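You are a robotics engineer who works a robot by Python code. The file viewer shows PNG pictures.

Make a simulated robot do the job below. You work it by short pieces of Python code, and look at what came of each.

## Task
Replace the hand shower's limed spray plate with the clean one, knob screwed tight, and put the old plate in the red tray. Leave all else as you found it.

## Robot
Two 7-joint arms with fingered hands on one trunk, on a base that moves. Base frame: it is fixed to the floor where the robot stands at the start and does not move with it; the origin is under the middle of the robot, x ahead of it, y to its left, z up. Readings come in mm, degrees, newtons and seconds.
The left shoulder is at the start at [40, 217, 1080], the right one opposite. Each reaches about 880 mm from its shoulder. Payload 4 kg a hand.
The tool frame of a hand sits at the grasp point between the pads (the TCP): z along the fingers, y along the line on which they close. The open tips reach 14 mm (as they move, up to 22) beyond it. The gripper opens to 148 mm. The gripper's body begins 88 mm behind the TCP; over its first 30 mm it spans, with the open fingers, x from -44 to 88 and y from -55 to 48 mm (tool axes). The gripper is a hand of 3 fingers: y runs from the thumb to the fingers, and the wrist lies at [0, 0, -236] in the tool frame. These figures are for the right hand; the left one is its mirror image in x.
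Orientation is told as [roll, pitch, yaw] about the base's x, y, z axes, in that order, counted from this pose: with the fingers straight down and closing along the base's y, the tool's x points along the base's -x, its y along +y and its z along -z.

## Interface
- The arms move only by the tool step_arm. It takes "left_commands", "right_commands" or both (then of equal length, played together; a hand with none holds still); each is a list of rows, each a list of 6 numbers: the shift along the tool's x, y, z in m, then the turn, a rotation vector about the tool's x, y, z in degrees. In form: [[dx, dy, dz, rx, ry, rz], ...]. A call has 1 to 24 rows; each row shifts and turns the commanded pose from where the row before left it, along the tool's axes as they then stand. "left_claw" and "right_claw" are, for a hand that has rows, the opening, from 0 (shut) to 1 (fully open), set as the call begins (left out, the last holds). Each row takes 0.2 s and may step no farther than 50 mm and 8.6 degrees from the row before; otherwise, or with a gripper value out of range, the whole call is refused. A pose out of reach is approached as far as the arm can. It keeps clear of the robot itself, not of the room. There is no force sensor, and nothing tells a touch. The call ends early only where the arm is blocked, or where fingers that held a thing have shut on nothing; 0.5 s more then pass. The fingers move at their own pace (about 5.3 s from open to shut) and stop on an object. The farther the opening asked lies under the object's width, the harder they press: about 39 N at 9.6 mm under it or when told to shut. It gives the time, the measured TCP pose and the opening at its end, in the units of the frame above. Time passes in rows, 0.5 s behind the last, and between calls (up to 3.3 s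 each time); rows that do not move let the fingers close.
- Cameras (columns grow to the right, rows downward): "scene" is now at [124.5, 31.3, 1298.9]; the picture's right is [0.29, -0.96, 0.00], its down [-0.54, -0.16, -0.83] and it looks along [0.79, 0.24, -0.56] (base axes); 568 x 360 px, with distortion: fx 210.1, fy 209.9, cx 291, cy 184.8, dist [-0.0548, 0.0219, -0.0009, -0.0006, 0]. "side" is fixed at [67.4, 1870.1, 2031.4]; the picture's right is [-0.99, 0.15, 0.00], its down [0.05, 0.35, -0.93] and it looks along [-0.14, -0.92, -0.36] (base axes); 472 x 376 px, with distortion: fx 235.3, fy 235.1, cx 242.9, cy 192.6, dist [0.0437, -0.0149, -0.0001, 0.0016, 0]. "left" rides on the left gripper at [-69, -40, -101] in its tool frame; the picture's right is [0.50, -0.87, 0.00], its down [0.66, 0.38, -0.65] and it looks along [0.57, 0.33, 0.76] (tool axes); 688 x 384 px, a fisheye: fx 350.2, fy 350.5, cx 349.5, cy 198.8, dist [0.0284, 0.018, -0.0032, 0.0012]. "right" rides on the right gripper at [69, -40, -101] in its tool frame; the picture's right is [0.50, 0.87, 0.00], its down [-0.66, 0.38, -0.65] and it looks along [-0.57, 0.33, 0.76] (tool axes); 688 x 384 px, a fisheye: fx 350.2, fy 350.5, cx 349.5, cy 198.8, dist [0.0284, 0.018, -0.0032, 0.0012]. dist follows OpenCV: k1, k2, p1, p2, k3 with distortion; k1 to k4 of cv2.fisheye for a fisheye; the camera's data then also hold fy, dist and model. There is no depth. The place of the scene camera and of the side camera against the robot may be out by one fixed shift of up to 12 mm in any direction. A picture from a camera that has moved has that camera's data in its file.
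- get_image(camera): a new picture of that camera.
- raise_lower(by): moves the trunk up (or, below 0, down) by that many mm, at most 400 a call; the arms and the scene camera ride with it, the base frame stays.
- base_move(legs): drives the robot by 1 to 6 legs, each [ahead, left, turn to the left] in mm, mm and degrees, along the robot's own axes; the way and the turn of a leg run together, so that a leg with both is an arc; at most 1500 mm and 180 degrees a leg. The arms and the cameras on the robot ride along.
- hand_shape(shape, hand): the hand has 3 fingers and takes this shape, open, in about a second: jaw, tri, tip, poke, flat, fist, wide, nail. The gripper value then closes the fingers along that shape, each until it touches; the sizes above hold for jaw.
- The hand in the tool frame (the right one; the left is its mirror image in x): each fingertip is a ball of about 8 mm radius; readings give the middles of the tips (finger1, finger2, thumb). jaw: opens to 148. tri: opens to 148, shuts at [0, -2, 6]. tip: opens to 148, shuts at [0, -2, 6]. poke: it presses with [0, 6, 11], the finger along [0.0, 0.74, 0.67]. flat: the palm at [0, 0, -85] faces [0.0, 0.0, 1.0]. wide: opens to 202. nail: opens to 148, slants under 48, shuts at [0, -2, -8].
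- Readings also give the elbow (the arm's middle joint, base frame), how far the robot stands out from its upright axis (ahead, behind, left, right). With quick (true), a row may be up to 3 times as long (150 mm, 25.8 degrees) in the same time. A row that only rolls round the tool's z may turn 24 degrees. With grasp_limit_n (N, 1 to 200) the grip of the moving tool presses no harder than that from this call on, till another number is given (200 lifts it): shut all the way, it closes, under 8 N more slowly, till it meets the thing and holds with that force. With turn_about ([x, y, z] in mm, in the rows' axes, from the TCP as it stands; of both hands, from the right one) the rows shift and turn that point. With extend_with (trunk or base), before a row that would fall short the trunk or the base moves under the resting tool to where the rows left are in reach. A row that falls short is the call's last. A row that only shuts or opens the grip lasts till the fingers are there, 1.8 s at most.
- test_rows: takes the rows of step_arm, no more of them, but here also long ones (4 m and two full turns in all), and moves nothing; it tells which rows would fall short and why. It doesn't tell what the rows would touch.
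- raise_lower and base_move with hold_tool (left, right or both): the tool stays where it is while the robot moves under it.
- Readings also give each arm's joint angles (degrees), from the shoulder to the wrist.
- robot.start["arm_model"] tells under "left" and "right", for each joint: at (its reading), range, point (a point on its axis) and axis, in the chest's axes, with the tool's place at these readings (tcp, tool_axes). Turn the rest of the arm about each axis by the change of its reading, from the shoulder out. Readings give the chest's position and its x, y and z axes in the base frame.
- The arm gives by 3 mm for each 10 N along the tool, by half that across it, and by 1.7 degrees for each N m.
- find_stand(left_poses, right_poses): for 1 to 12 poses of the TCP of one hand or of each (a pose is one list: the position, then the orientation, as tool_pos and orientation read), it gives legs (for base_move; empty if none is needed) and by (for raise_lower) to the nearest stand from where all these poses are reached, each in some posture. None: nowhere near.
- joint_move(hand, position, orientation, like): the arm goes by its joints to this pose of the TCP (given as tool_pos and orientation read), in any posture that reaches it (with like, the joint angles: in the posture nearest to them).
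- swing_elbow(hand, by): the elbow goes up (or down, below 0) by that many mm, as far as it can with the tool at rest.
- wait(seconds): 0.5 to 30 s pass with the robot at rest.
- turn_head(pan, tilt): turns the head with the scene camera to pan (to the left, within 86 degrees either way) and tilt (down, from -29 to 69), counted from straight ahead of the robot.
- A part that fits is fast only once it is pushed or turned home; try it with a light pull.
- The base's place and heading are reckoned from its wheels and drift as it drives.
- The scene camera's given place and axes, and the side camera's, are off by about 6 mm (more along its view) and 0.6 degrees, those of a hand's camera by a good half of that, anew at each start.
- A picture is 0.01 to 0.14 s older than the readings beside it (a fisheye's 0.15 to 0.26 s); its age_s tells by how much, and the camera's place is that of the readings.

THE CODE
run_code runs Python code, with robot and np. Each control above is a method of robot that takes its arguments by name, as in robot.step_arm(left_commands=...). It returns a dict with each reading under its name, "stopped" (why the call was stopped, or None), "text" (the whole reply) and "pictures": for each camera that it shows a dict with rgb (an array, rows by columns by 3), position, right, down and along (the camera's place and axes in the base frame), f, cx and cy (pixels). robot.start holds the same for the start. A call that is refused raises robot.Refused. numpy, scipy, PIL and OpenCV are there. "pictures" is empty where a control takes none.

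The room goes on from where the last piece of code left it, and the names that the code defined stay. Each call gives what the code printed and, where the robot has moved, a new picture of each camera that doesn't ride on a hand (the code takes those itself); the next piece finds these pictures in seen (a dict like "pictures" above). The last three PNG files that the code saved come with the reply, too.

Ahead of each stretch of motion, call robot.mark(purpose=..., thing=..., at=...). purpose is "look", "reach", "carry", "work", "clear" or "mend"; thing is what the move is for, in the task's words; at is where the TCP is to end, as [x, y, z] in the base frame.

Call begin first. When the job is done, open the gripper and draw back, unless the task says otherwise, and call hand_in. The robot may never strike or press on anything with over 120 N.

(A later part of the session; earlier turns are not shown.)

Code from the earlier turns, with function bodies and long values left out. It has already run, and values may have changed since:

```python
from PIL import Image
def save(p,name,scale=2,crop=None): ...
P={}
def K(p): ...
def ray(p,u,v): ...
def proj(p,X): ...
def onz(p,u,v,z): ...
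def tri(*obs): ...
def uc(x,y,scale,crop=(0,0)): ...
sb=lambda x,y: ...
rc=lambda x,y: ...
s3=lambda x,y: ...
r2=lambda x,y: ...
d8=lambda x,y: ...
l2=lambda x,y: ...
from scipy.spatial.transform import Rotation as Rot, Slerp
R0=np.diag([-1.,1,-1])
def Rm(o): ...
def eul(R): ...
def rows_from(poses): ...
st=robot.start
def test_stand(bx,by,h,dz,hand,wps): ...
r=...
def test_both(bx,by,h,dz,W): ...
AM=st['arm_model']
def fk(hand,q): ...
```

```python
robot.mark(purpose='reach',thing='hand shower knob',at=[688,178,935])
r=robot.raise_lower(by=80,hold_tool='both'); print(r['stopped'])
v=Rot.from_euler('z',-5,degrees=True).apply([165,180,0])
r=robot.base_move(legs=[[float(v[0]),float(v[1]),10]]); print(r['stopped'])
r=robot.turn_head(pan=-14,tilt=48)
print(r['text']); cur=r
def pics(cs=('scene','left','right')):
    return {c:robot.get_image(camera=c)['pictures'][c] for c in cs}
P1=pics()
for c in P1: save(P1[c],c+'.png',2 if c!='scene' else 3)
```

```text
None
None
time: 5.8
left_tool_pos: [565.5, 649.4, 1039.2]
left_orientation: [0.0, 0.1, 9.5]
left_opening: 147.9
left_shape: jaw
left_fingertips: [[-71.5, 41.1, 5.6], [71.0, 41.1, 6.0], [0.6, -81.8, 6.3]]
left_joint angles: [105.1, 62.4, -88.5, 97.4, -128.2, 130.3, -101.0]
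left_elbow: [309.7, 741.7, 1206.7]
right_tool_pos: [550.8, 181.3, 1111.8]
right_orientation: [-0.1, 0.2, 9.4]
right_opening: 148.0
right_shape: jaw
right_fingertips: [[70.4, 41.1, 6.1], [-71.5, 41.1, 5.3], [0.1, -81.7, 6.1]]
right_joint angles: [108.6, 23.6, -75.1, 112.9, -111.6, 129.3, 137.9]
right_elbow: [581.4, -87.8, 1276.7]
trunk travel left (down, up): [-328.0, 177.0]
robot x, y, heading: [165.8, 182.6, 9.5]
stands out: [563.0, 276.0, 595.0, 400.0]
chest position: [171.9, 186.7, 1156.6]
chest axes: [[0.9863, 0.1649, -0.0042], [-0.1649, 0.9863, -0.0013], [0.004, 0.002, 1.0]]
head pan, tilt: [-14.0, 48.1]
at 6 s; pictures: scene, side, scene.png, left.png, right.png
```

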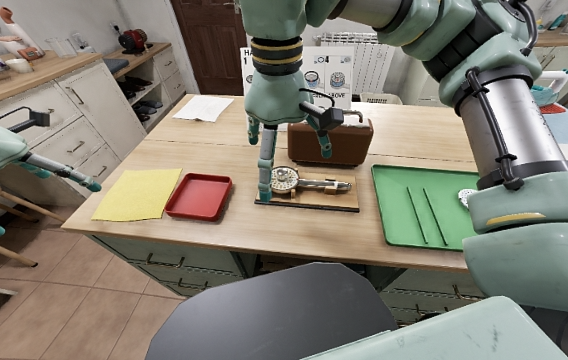

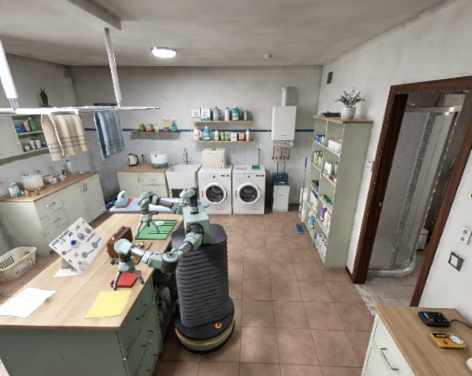

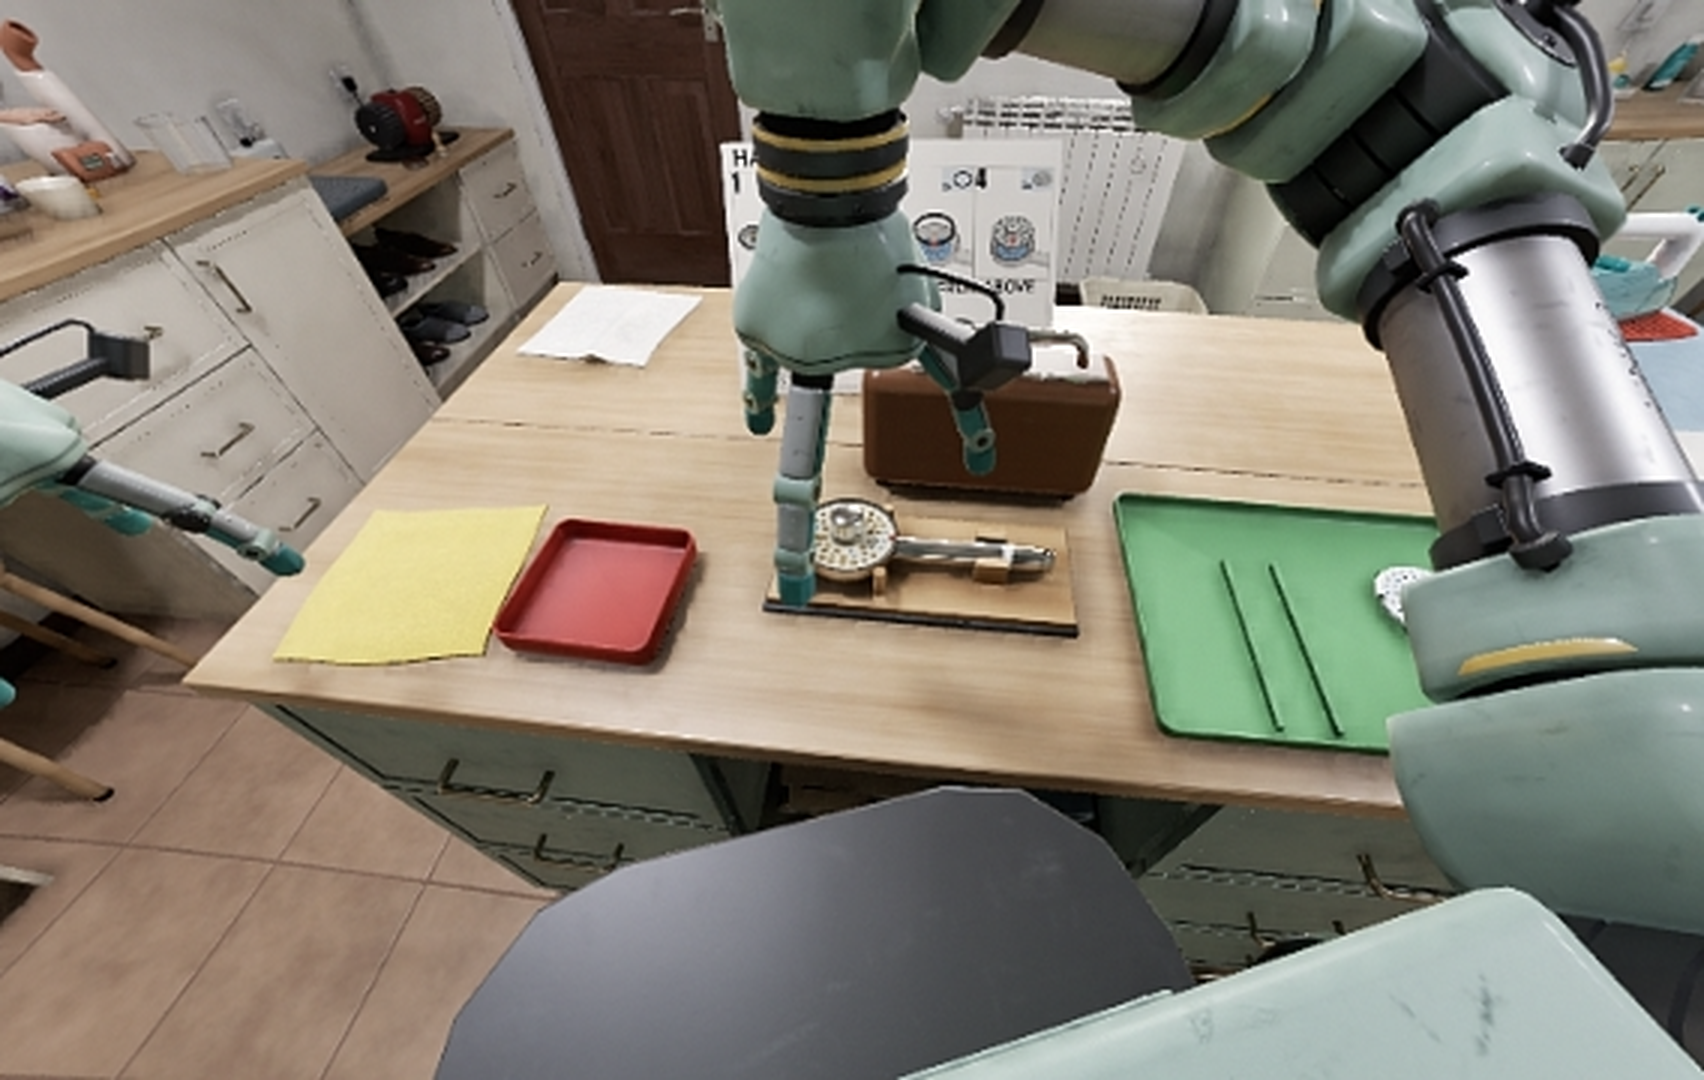

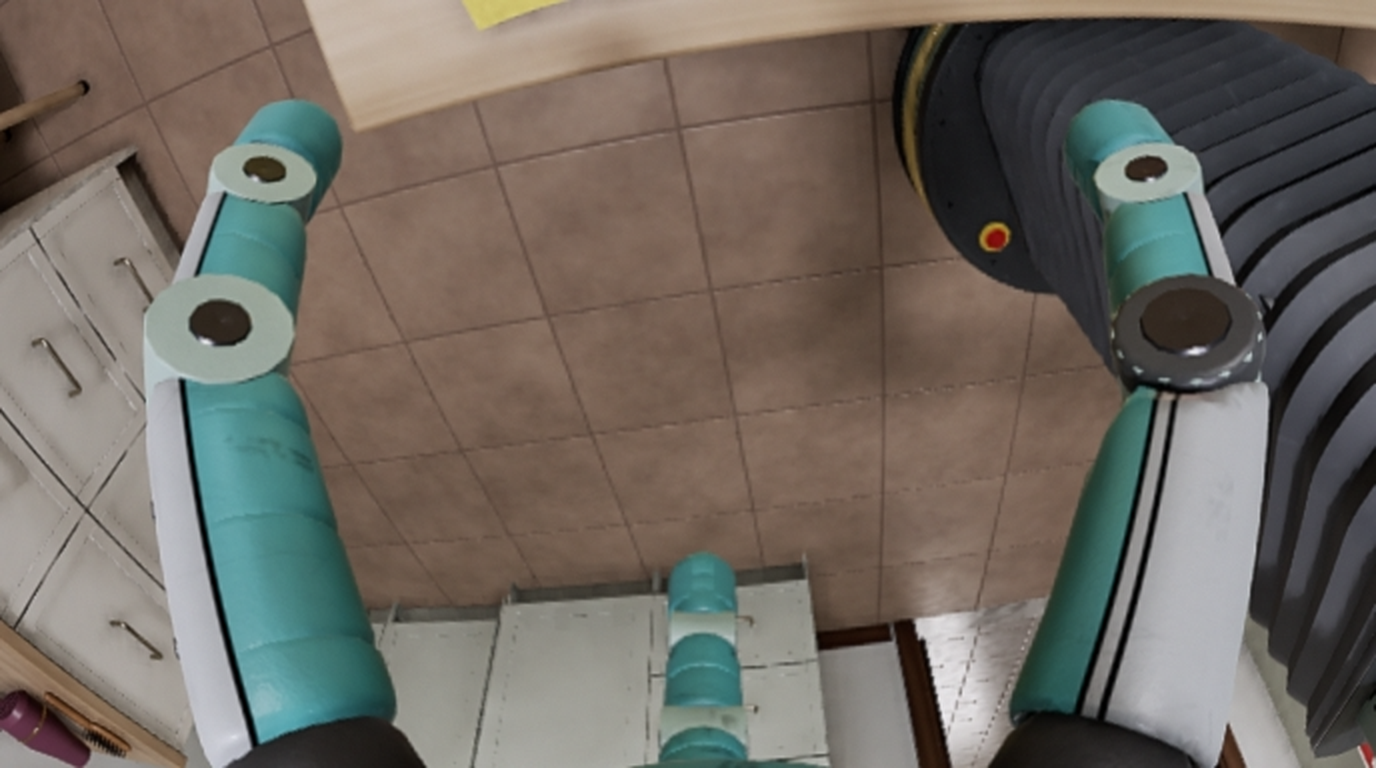

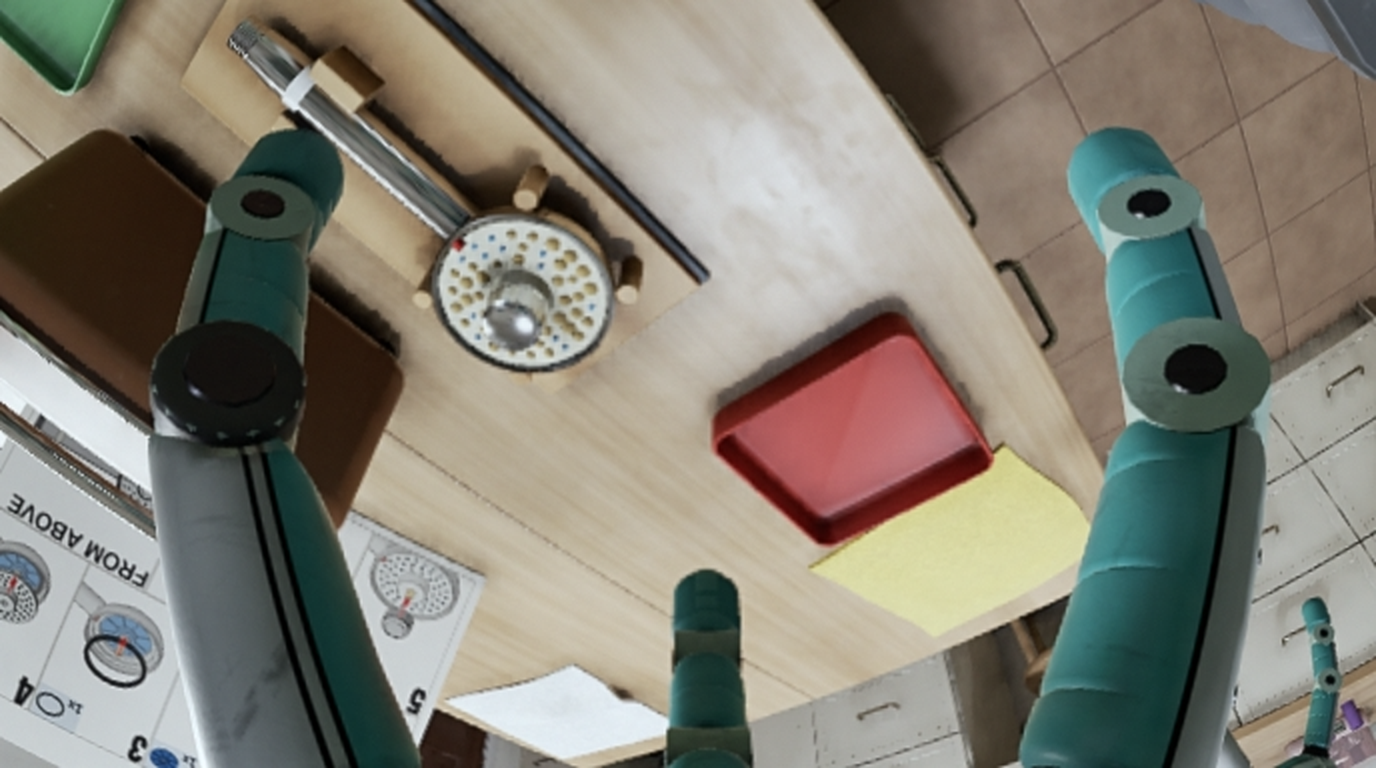

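```python
def avg(c,n=4):
    ps=[robot.get_image(camera=c)['pictures'][c] for i in range(n)]
    p=dict(ps[-1]);p['rgb']=np.mean([q['rgb'].astype(float) for q in ps],0).round().astype(np.uint8);return p
P1['right']=avg('right');P1['scene']=avg('scene')
save(P1['right'],'a.png',10,(200,75,330,200))
Image.fromarray(P1['right']['rgb']).crop((0,210,250,384)).rotate(180).resize((1500,1044),Image.LANCZOS).save('b.png')
save(P1['scene'],'c.png',12,(250,155,365,220))
```

```text
at 6 s; pictures: a.png, b.png, c.png
```

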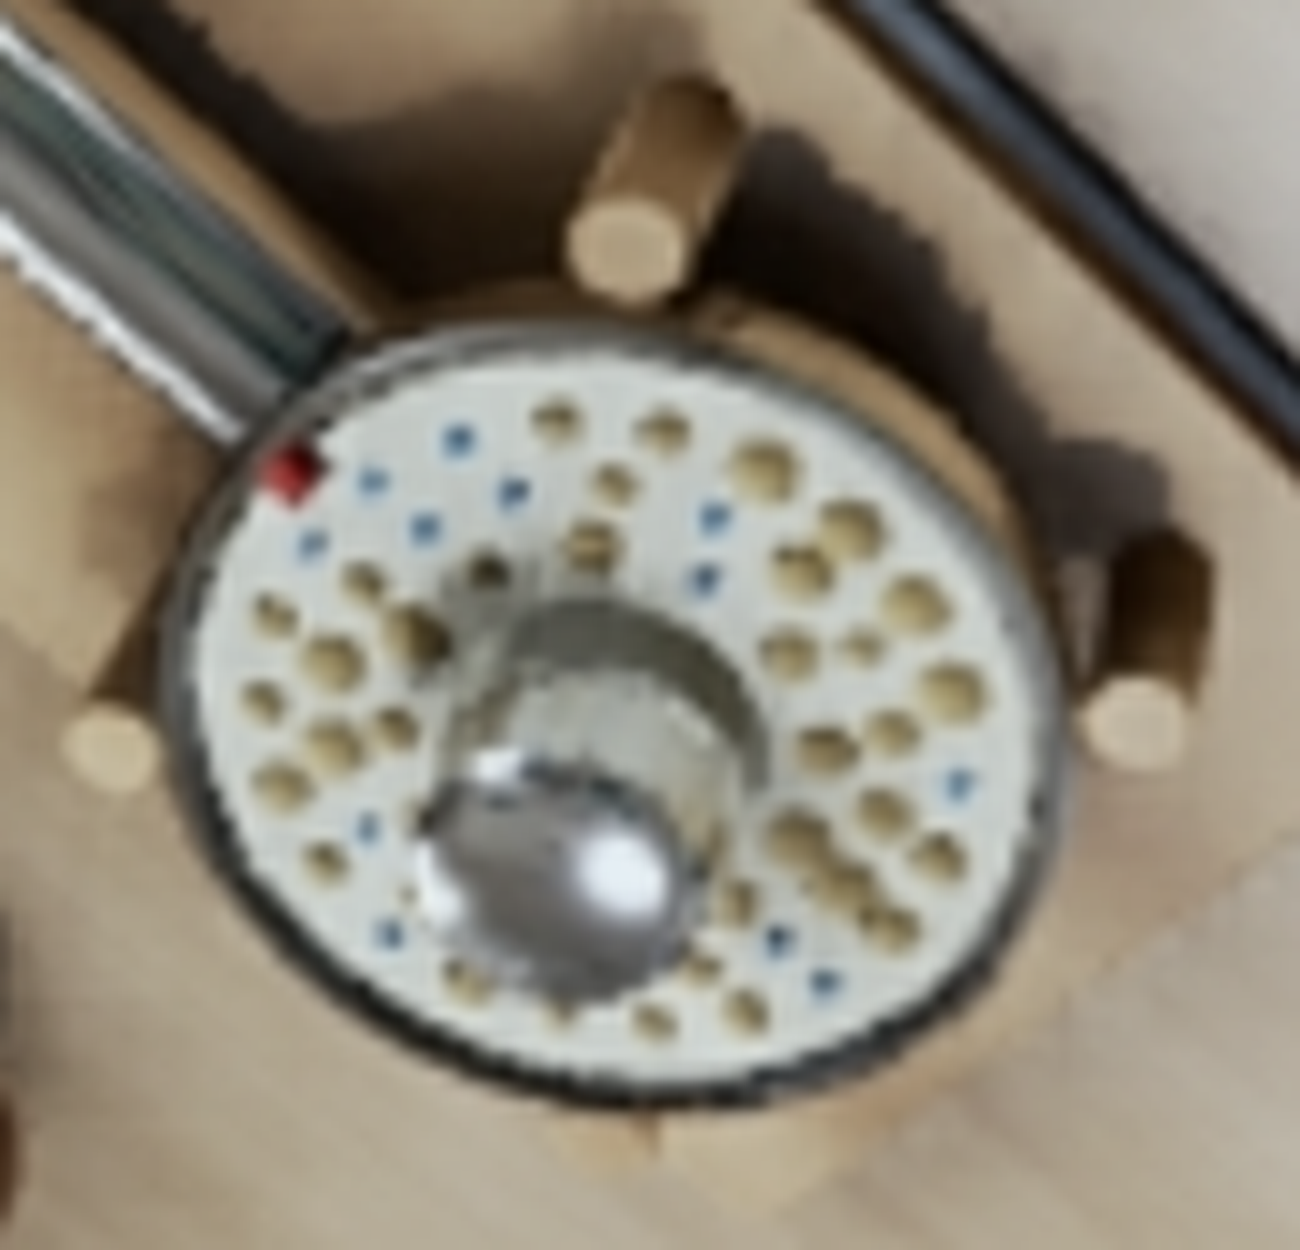

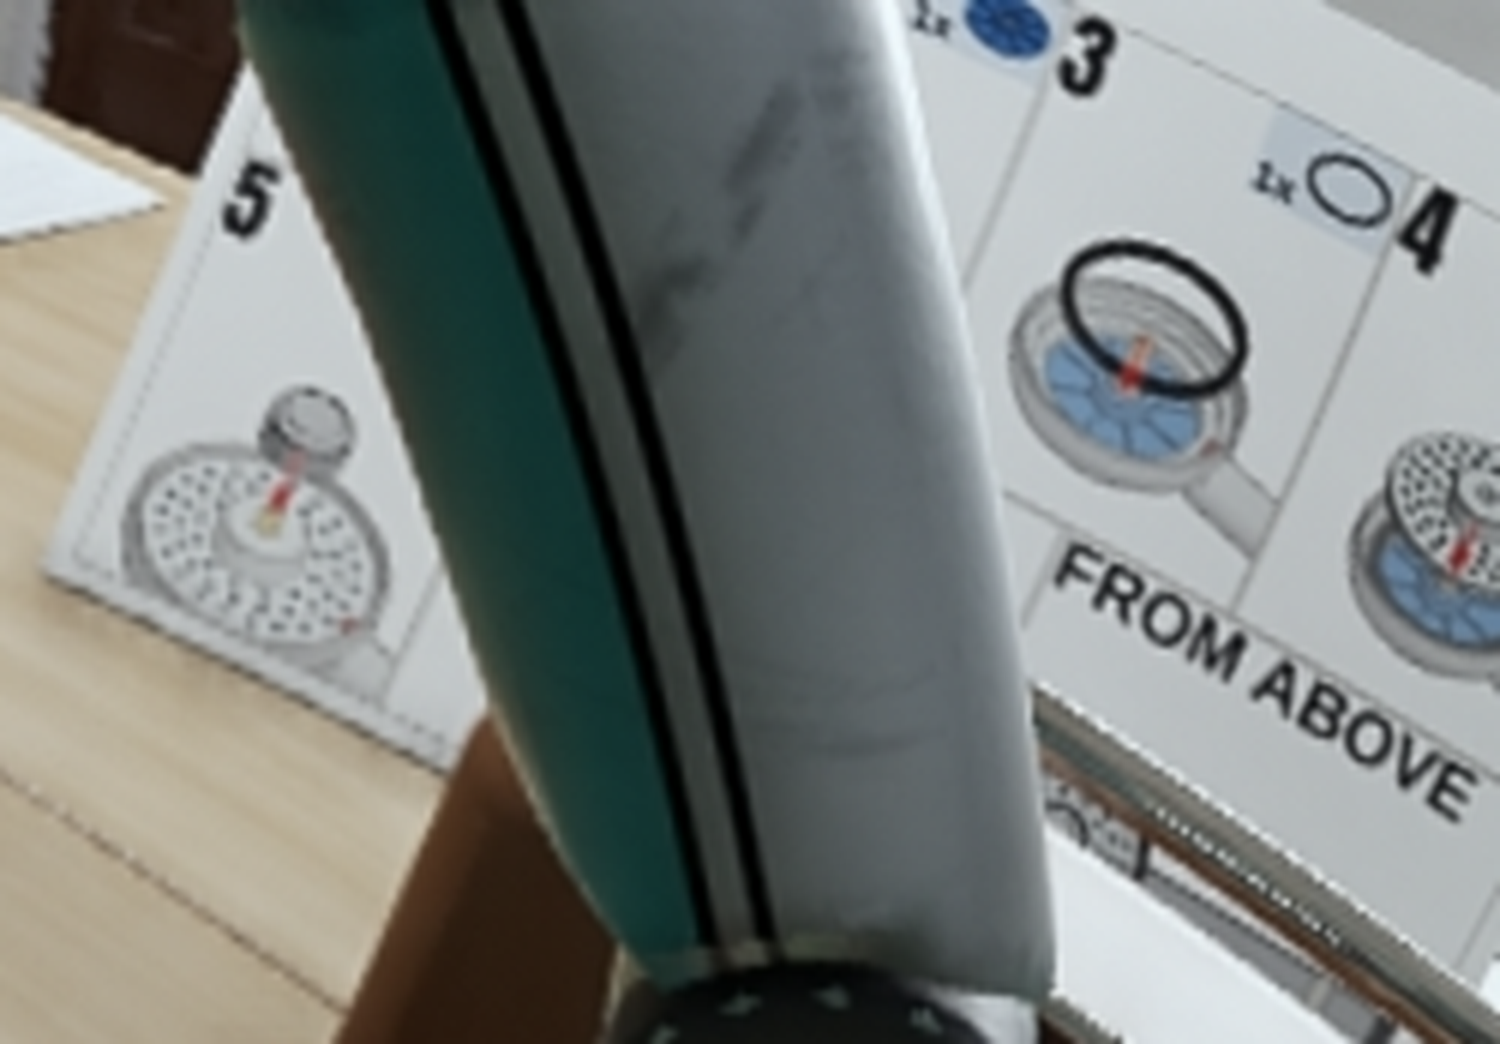

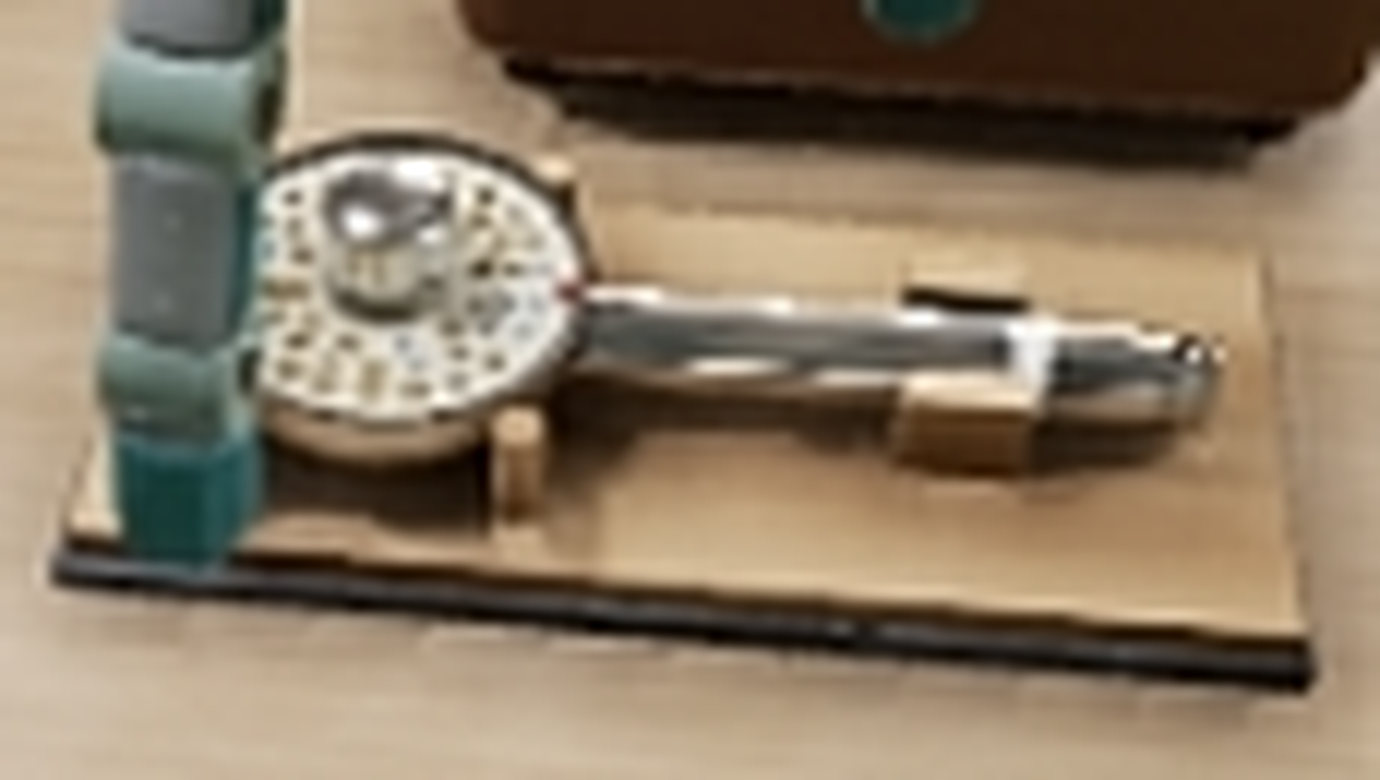

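```python
CMD={h:(np.array(cur[h+'_tool_pos'],float),Rm(cur[h+'_orientation'])) for h in ('left','right')}
def ease(n,k=0.25):
    t=(np.arange(n)+0.5)/n; v=np.minimum(1,np.minimum(t,1-t)/k+0.15); s=np.cumsum(v); return s/s[-1]
def path(hand,wps,n,ori=None,dyaw=None,rng=(0,1)):
    """smooth (Bezier) path through control points; ori = final [r,p,y]; dyaw = total yaw change (for long turns)"""
    p0,Ra=CMD[hand]; C=[p0]+[np.array(w,float) for w in wps]
    def bez(t):
        c=list(C)
        while len(c)>1: c=[(1-t)*a+t*b for a,b in zip(c[:-1],c[1:])]
        return c[0]
    T=np.linspace(0,1,400);B=np.array([bez(t) for t in T]);Ls=np.r_[0,np.cumsum(np.linalg.norm(np.diff(B,axis=0),axis=1)+1e-9)]
    e0=eul(Ra); e1=e0.copy() if ori is None else np.array(ori,float)
    de=e1-e0; de[2]=(de[2]+180)%360-180
    if dyaw is not None: de[2]+=360*round((dyaw-de[2])/360)
    out=[(p0,Ra)]
    for s in ease(n):
        u=np.clip((s-rng[0])/(rng[1]-rng[0]),0,1)
        out.append((bez(np.interp(s*Ls[-1],Ls,T)),Rm(e0+u*de)))
    return out
def show(r,hs=('left','right')):
    print('t',r['time'],'stopped',r['stopped'],'chest',r['chest position'])
    for h in hs:
        print(h,r[h+'_tool_pos'],r[h+'_orientation'],'cmd',CMD[h][0],eul(CMD[h][1]),'open',r[h+'_opening'],r[h+'_fingertips'],'q',r[h+'_joint angles'])
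def go(test=True,**kw):
    global cur
    a={};hs=[]
    for h in ('left','right'):
        if h in kw: a[h+'_commands']=rows_from(kw[h]);hs.append(h)
    if test:
        t=robot.test_rows(**a)['text']
        if 'every row is in reach' not in t: print(t); raise RuntimeError('not in reach')
    cur=robot.step_arm(**a,**{k:v for k,v in kw.items() if k not in('left','right')})
    for h in hs: CMD[h]=kw[h][-1]
    show(cur,hs); return cur
R1=P1['right'];S1=P1['scene']
ra=lambda x,y:(R1,)+uc(x,y,10,(200,75))
print('knob',tri(ra(560,885),rc(1035,958)),tri(ra(560,885),rc(1035,958),(S1,)+uc(388,200,12,(250,155)),sb(432,165)))
print('peg',tri(ra(627,250),rc(1048,715)),tri(ra(1135,722),rc(1262,826)))
robot.mark(purpose='reach',thing='hand shower knob',at=[688,178,935])
r=go(left=path('left',[(680,280,1060),(686,178,1000)],16,[0,0,-70]),right=path('right',[(570,0,1100),(625,-55,1005)],16,[0,0,70]),left_claw=0.45)
P2={c:avg(c) for c in ('left','right')}
for c in P2: save(P2[c],c+'.png',2)
```

```text
knob (array([695. , 183.1, 935.7]), [2.2, 2.2]) (array([690. , 178.1, 945.5]), [2.2, 6.8, 6.2, 1.4])
peg (array([646.7, 155. , 908.8]), [2.3, 2.3]) (array([661. , 225.4, 906.9]), [1.8, 1.8])
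t 10.3 stopped None chest [174.2, 182.5, 1157.4]
left [687.0, 174.4, 1003.6] [0.2, 0.0, -70.0] cmd [ 686.  178. 1000.] [  0.   0. -70.] open 66.4 [[-35.7, 21.4, 6.1], [36.4, 19.6, 5.9], [-0.4, -42.2, 5.5]] q [99.8, -3.5, -89.1, 70.0, -119.1, 114.3, -133.4]
right [623.1, -56.8, 1006.0] [0.1, -0.1, 70.0] cmd [ 625.  -55. 1005.] [ 0.  0. 70.] open 148.0 [[70.4, 41.1, 6.1], [-71.5, 41.1, 5.3], [0.1, -81.7, 6.1]] q [107.4, 62.2, -95.1, 118.8, -117.2, 116.9, 47.2]
at 10 s; pictures: scene, side, left.png, right.png
```

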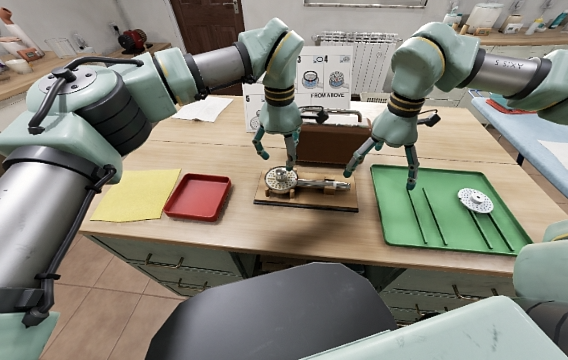

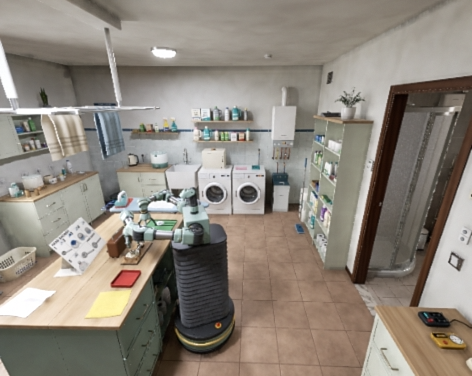

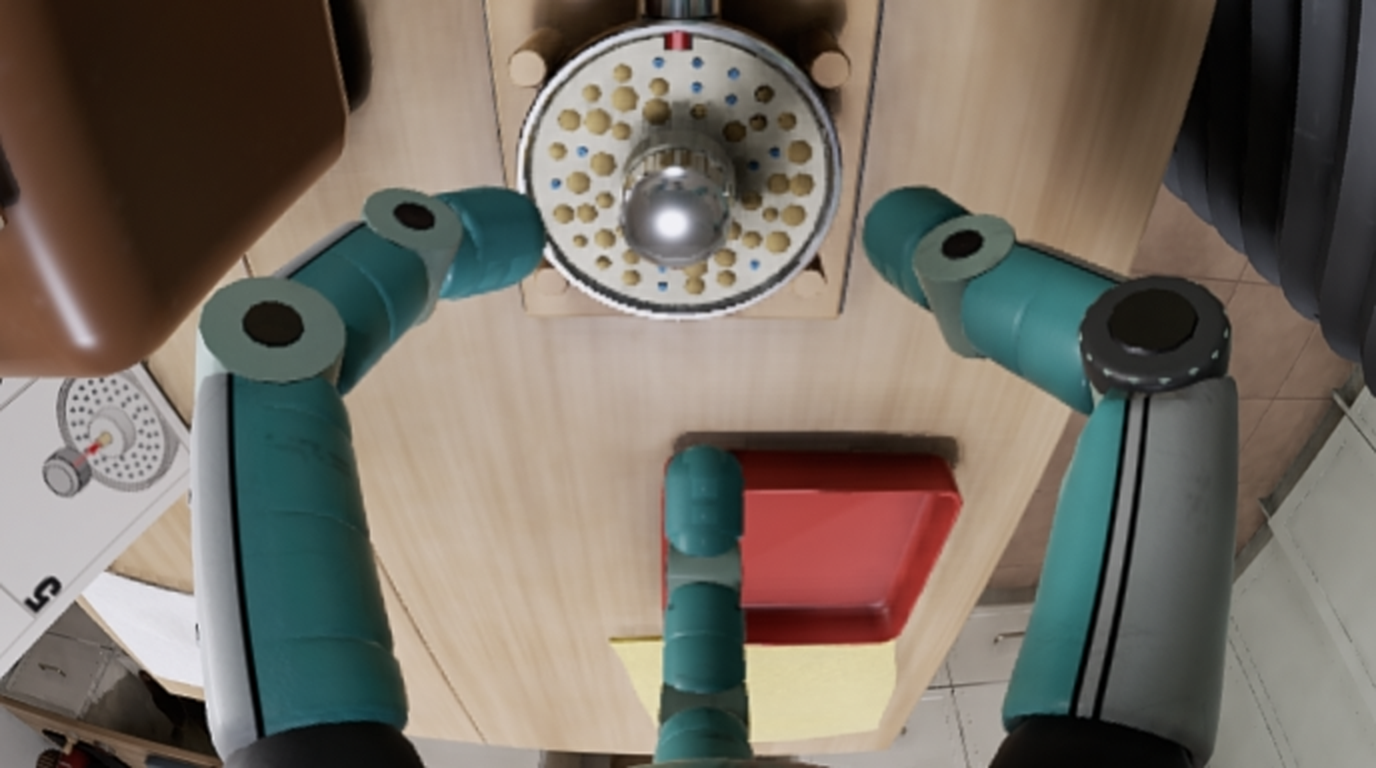

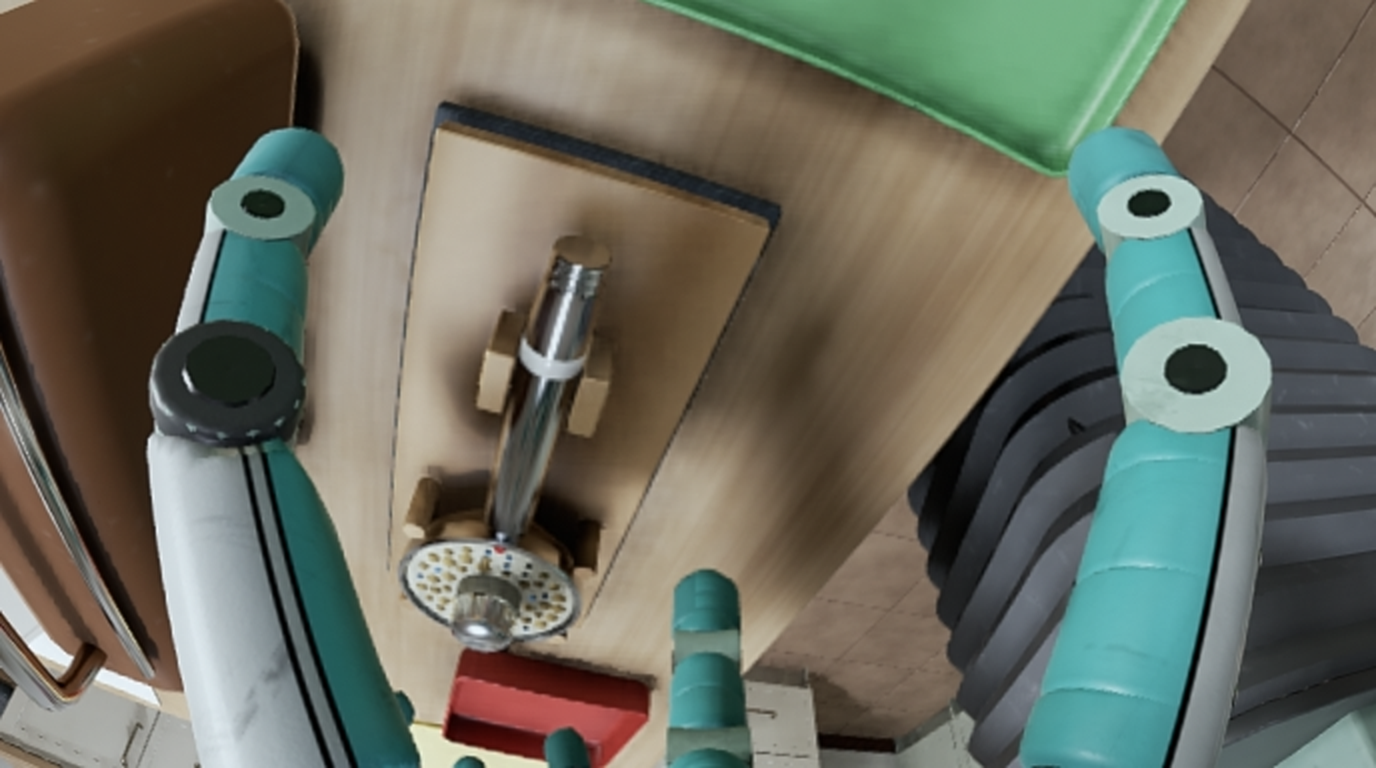

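```python
def camR(p): return np.array([p['right'],p['down'],p['along']]).T
def rel(p,pos,ori):
    R=Rm(ori); return R.T@(p['position']-np.array(pos)), Rot.from_matrix(R.T@camR(p)).as_euler('xyz',degrees=True)
np.set_printoptions(precision=2,suppress=True)
print(rel(P['left'],st['left_tool_pos'],st['left_orientation']))
print(rel(P1['left'],[565.5, 649.4, 1039.2],[0.0, 0.1, 9.5]))
print(rel(P2['left'],cur['left_tool_pos'],cur['left_orientation']))
print(rel(P['right'],st['right_tool_pos'],st['right_orientation']))
print(rel(P1['right'],[550.8, 181.3, 1111.8],[-0.1, 0.2, 9.4]))
print(rel(P2['right'],cur['right_tool_pos'],cur['right_orientation']))
print(robot.get_image(camera='left')['text'])
save(P2['left'],'a.png',7,(245,0,435,170))
save(P2['right'],'b.png',10,(190,225,310,335))
P2['scene']=avg('scene')
save(P2['scene'],'c.png',16,(445,178,505,222))
```

```text
(array([ -68.55,  -38.6 , -103.35]), array([-40.72,  -0.04, -60.  ]))
(array([ -69.07,  -38.76, -102.02]), array([-40.83,   0.17, -60.07]))
(array([ -68.11,  -40.29, -100.64]), array([-40.76,   0.03, -60.1 ]))
(array([ 69.07, -39.7 , -98.78]), array([-40.81,  -0.08,  60.06]))
(array([  68.24,  -39.82, -100.79]), array([-40.92,  -0.06,  59.82]))
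(array([  68.28,  -40.38, -100.39]), array([-40.82,   0.02,  59.98]))
taken
at 10 s; pictures: a.png, b.png, c.png
```

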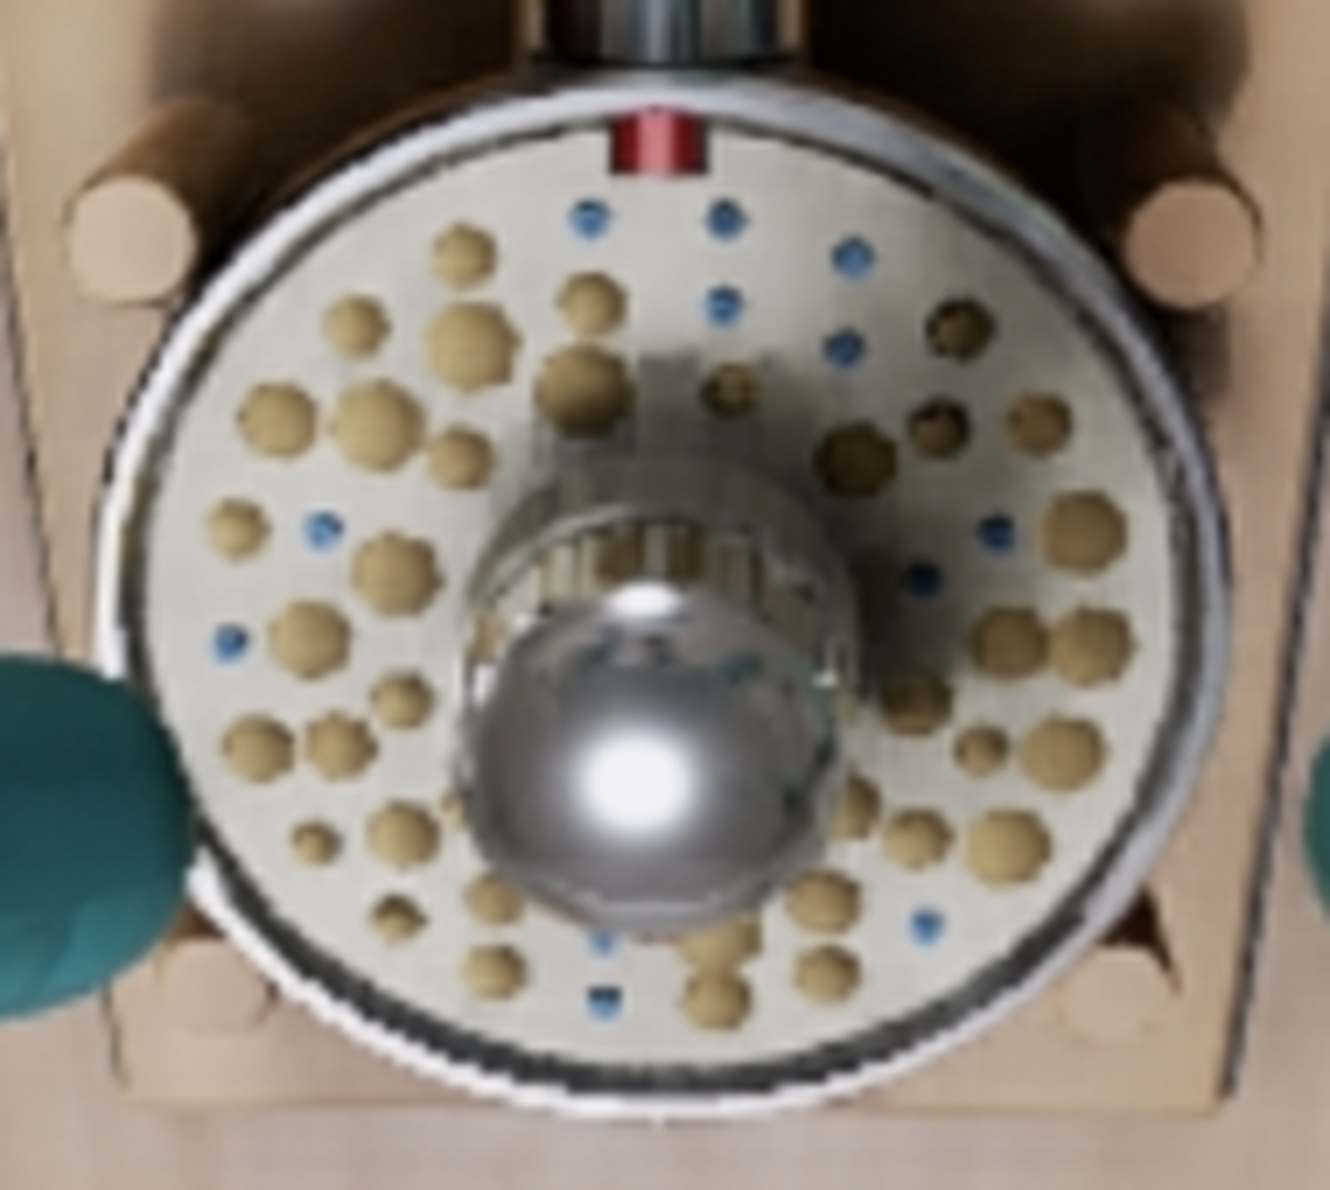

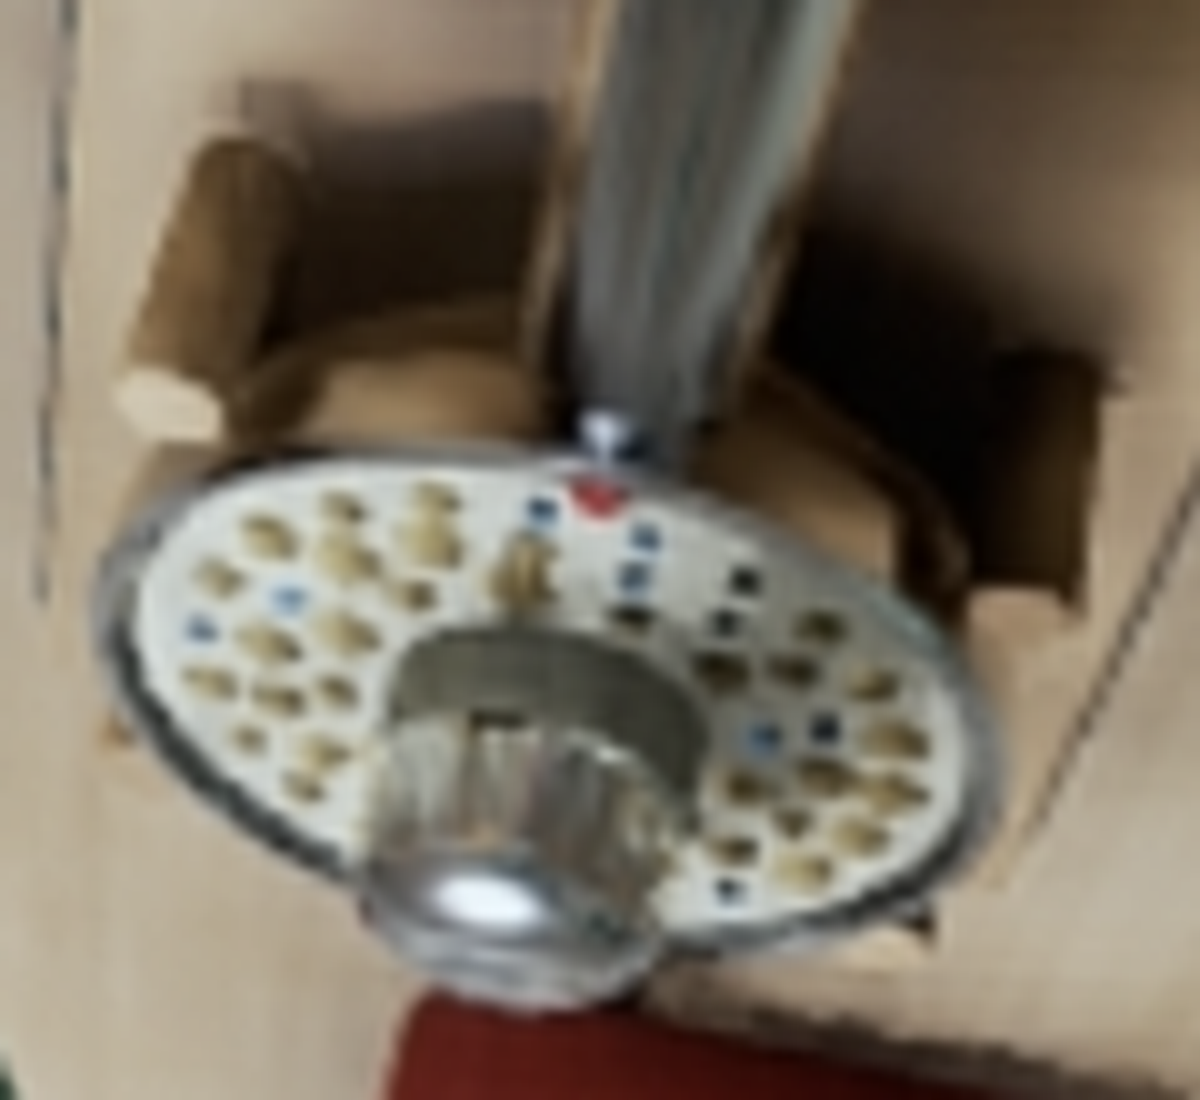

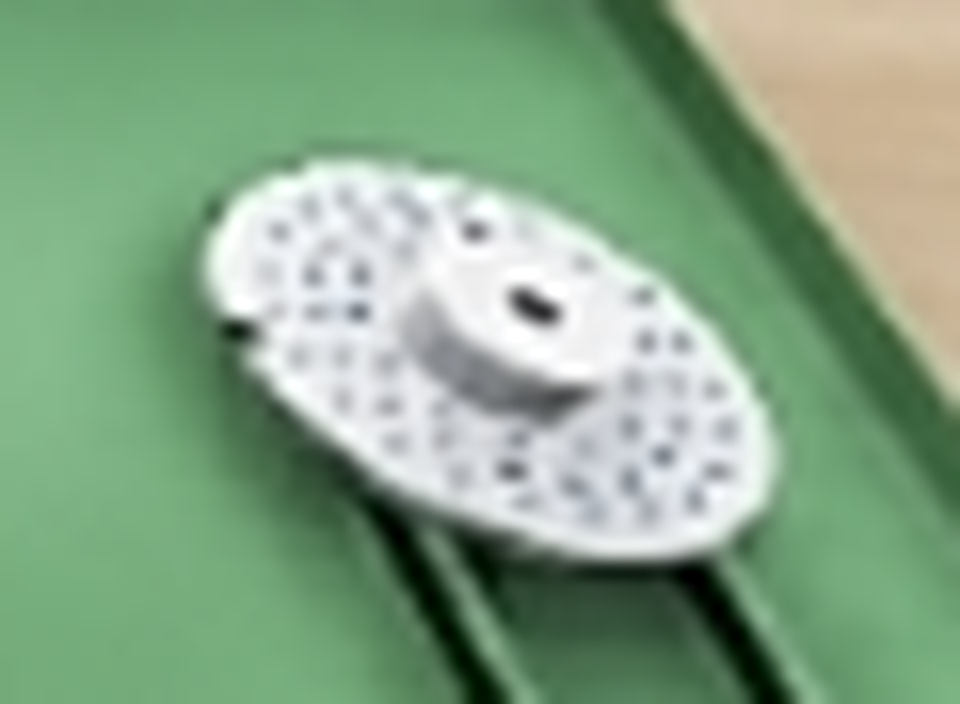

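```python
from scipy.optimize import least_squares
from PIL import ImageDraw
CO={'left':np.array([-69.,-40,-101]),'right':np.array([69.,-40,-101])}
CR={'left':Rot.from_euler('xyz',[-40.8,0,-60],degrees=True).as_matrix(),'right':Rot.from_euler('xyz',[-40.8,0,60],degrees=True).as_matrix()}
def toolpose(p,h):
    R=Rot.from_matrix(camR(p)@CR[h].T).as_matrix(); return p['position']-R@CO[h],R
CAL={'left':np.zeros(6),'right':np.zeros(6)}
def corr(p,c):
    Rc=Rot.from_matrix(camR(p)).as_matrix(); q=dict(p); q['position']=p['position']+Rc@c[:3]
    Rn=Rc@Rot.from_rotvec(np.radians(c[3:])).as_matrix(); q['right'],q['down'],q['along']=Rn.T; return q
def circ(c,r,n=72,R=np.eye(3)):
    a=np.linspace(0,2*np.pi,n); return np.array(c)+np.c_[r*np.cos(a),r*np.sin(a),0*a]@R.T
def ball(p,c,r=8):
    d=c-p['position'];d/=np.linalg.norm(d);a=np.cross(d,[0,0,1.]);a/=np.linalg.norm(a);return circ(c,r,R=np.array([a,np.cross(d,a),d]).T)
def overlay(p,name,curves=(),pts=(),scale=2,crop=None):
    im=Image.fromarray(p['rgb']);crop=crop or (0,0,im.width,im.height);im=im.crop(crop);im=im.resize((int(im.width*scale),int(im.height*scale)),Image.LANCZOS)
    d=ImageDraw.Draw(im);cols=['red','lime','magenta','blue','yellow','cyan','orange']
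    for i,c in enumerate(curves):
        uv=(proj(p,c)+0.5-crop[:2])*scale; d.line([tuple(x) for x in uv],fill=cols[i%7],width=1)
    if len(pts):
        for u,v in (proj(p,pts)+0.5-crop[:2])*scale: d.line([u-4,v,u+4,v],fill='red');d.line([u,v-4,u,v+4],fill='red')
    if name: im.save(name)
    return im
NR={'o':22,'m':18,'i':12}
def dot(n,rad):
    a=np.radians(-(int(n[1:])+0.5)*360/NR[n[0]]); return rad[n[0]]*np.array([np.cos(a),np.sin(a),0])
def Rz(a): return Rot.from_euler('z',a,degrees=True).as_matrix()
def refine(p,uv,w=2.5):
    g=p['rgb'][...,0].astype(float); u,v=uv
    for it in range(4):
        k=int(w+3);x0,y0=int(round(u)),int(round(v))
        if x0<k or y0<k or x0>=g.shape[1]-k or y0>=g.shape[0]-k: return None
        Y,X=np.mgrid[y0-k:y0+k+1,x0-k:x0+k+1];G=g[Y,X];rr=np.hypot(X-u,Y-v)
        bg=np.median(G[(rr>w)&(rr<w+1.5)]);W=np.clip(bg-G,0,None)*(rr<=w)
        if W.max()<12: return None
        W=np.clip(W-0.2*W.max(),0,None)
        u,v=(W*X).sum()/W.sum(),(W*Y).sum()/W.sum()
    return np.array([u,v])
def mk(p,h,d,scale,crop,w,extra={}):
    o={n:refine(p,uc(*xy,scale,crop),w) for n,xy in d.items()}
    return dict(p=p,h=h,obj='old',dots={n:v for n,v in o.items() if v is not None},pts={n:np.array(uc(*xy,scale,crop)) for n,xy in extra.items()})
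V=[mk(P2['left'],'left',dict(o21=(590,218),o0=(725,219),o1=(853,257),m0=(724,305),m1=(846,347),m3=(997,532),i2=(922,578),o8=(926,924),o11=(604,999),o16=(230,641),m14=(324,529)),7,(245,0),3.5,dict(pa=(132,238),pb=(1191,244),pc=(1108,995))),
 mk(P2['right'],'right',dict(o21=(542,510),o0=(645,537),o1=(745,580),m0=(635,576),m1=(726,622),m3=(825,729),i2=(763,737),o8=(730,888),o16=(201,630),m14=(289,599)),10,(190,225),2.2,dict(pa=(170,405),pb=(1012,620))),
 mk(P1['right'],'right',dict(o21=(313,545),o0=(373,481),o1=(459,439),m0=(426,527),m1=(514,492),m3=(714,517),i2=(706,579),o8=(959,784),o11=(824,982),m9=(778,939),o16=(391,934),m14=(367,828)),10,(200,75),2.3,dict(pa=(112,748),pb=(627,248),pc=(1135,723)))]
OBJ={'old':np.array([692,182,912,-100.])};RAD={'o':36,'m':30,'i':22.};PTS={}
def BA(V,extra=None,verbose=True):
    names=sorted({n for v in V for n in v['pts']});objs=sorted({v['obj'] for v in V if v['dots']})
    for n in names:
        if n not in PTS: PTS[n]=tri(*[(v['p'],*v['pts'][n]) for v in V if n in v['pts']])[0]
    x0=np.r_[CAL['left'],CAL['right'],[RAD[k] for k in 'omi'],np.concatenate([OBJ[o] for o in objs]),np.concatenate([PTS[n] for n in names]),np.zeros(6*len(V))]
    def un(x):
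        cal={'left':x[:6],'right':x[6:12]};rad=dict(zip('omi',x[12:15]));k=15
        ob={o:x[k+4*i:k+4*i+4] for i,o in enumerate(objs)};k+=4*len(objs)
        pt={n:x[k+3*i:k+3*i+3] for i,n in enumerate(names)};k+=3*len(names)
        return cal,rad,ob,pt,x[k:].reshape(-1,6)
    def f(x,det=False):
        cal,rad,ob,pt,nz=un(x);res=[]
        for v,n_ in zip(V,nz):
            q=corr(v['p'],cal[v['h']]+n_)
            if v['dots']:
                o=ob[v['obj']];X=o[:3]+np.array([dot(n,rad) for n in v['dots']])@Rz(o[3]).T
                e=proj(q,X)-np.array(list(v['dots'].values()));res.append(e.ravel()/0.2)
                if det: print(v['h'],len(e),'rms',round(float(np.sqrt((e**2).mean())),2),n_)
            if v['pts']: res.append((proj(q,[pt[n] for n in v['pts']])-np.array(list(v['pts'].values()))).ravel()/0.5)
            res.append(n_/np.array([.5,.5,.5,.06,.06,.06])/v.get('loose',1))
        for h in cal: res.append(cal[h]/np.array([3,3,5,.35,.35,.35]))
        if extra: res.append(extra(cal,ob))
        return np.concatenate(res)
    s=least_squares(f,x0,loss='soft_l1',f_scale=2);cal,rad,ob,pt,nz=un(s.x);sd=un(np.sqrt(np.diag(np.linalg.inv(s.jac.T@s.jac))))
    CAL.update(cal);RAD.update(rad);OBJ.update(ob);PTS.update(pt)
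    for v,n_ in zip(V,nz): v['q']=corr(v['p'],cal[v['h']]+n_)
    if verbose: f(s.x,True);print(cal,sd[0]);print(rad,ob,sd[2],pt)
BA(V)
for h in ('left','right'):
    q=corr(P2[h],CAL[h]);t,R=toolpose(P2[h],h);print(h,t,eul(R))
    overlay(q,h+'.png',[ball(q,t+R@np.array(f)) for f in cur[h+'_fingertips']])
```

```text
left 11 rms 0.11 [-0.02  0.06 -0.01  0.   -0.   -0.  ]
right 10 rms 0.2 [-0.02 -0.01  0.03 -0.01  0.01 -0.01]
right 12 rms 0.12 [-0.01 -0.07 -0.03  0.01 -0.01  0.02]
{'left': array([-0.74,  2.3 , -0.6 ,  0.08, -0.08, -0.12]), 'right': array([-1.31, -2.85, -0.38, -0.09, -0.03,  0.21])} {'left': array([1.58, 2.11, 2.53, 0.24, 0.25, 0.24]), 'right': array([2.04, 2.31, 2.9 , 0.18, 0.21, 0.22])}
{'o': np.float64(36.89196683264292), 'm': np.float64(29.785968662465645), 'i': np.float64(22.684874745962748)} {'old': array([ 694.58,  178.49,  911.28, -100.52])} {'old': array([1.31, 1.24, 3.37, 0.25])} {'pa': array([729.85, 135.68, 909.52]), 'pb': array([646.6 , 151.27, 909.82]), 'pc': array([659.94, 221.29, 909.65])}
left [ 686.22  175.1  1003.18] [  0.15  -0.02 -69.9 ]
right [ 623.64  -56.24 1005.41] [ 0.12 -0.11 70.02]
at 10 s; pictures: left.png, right.png
```

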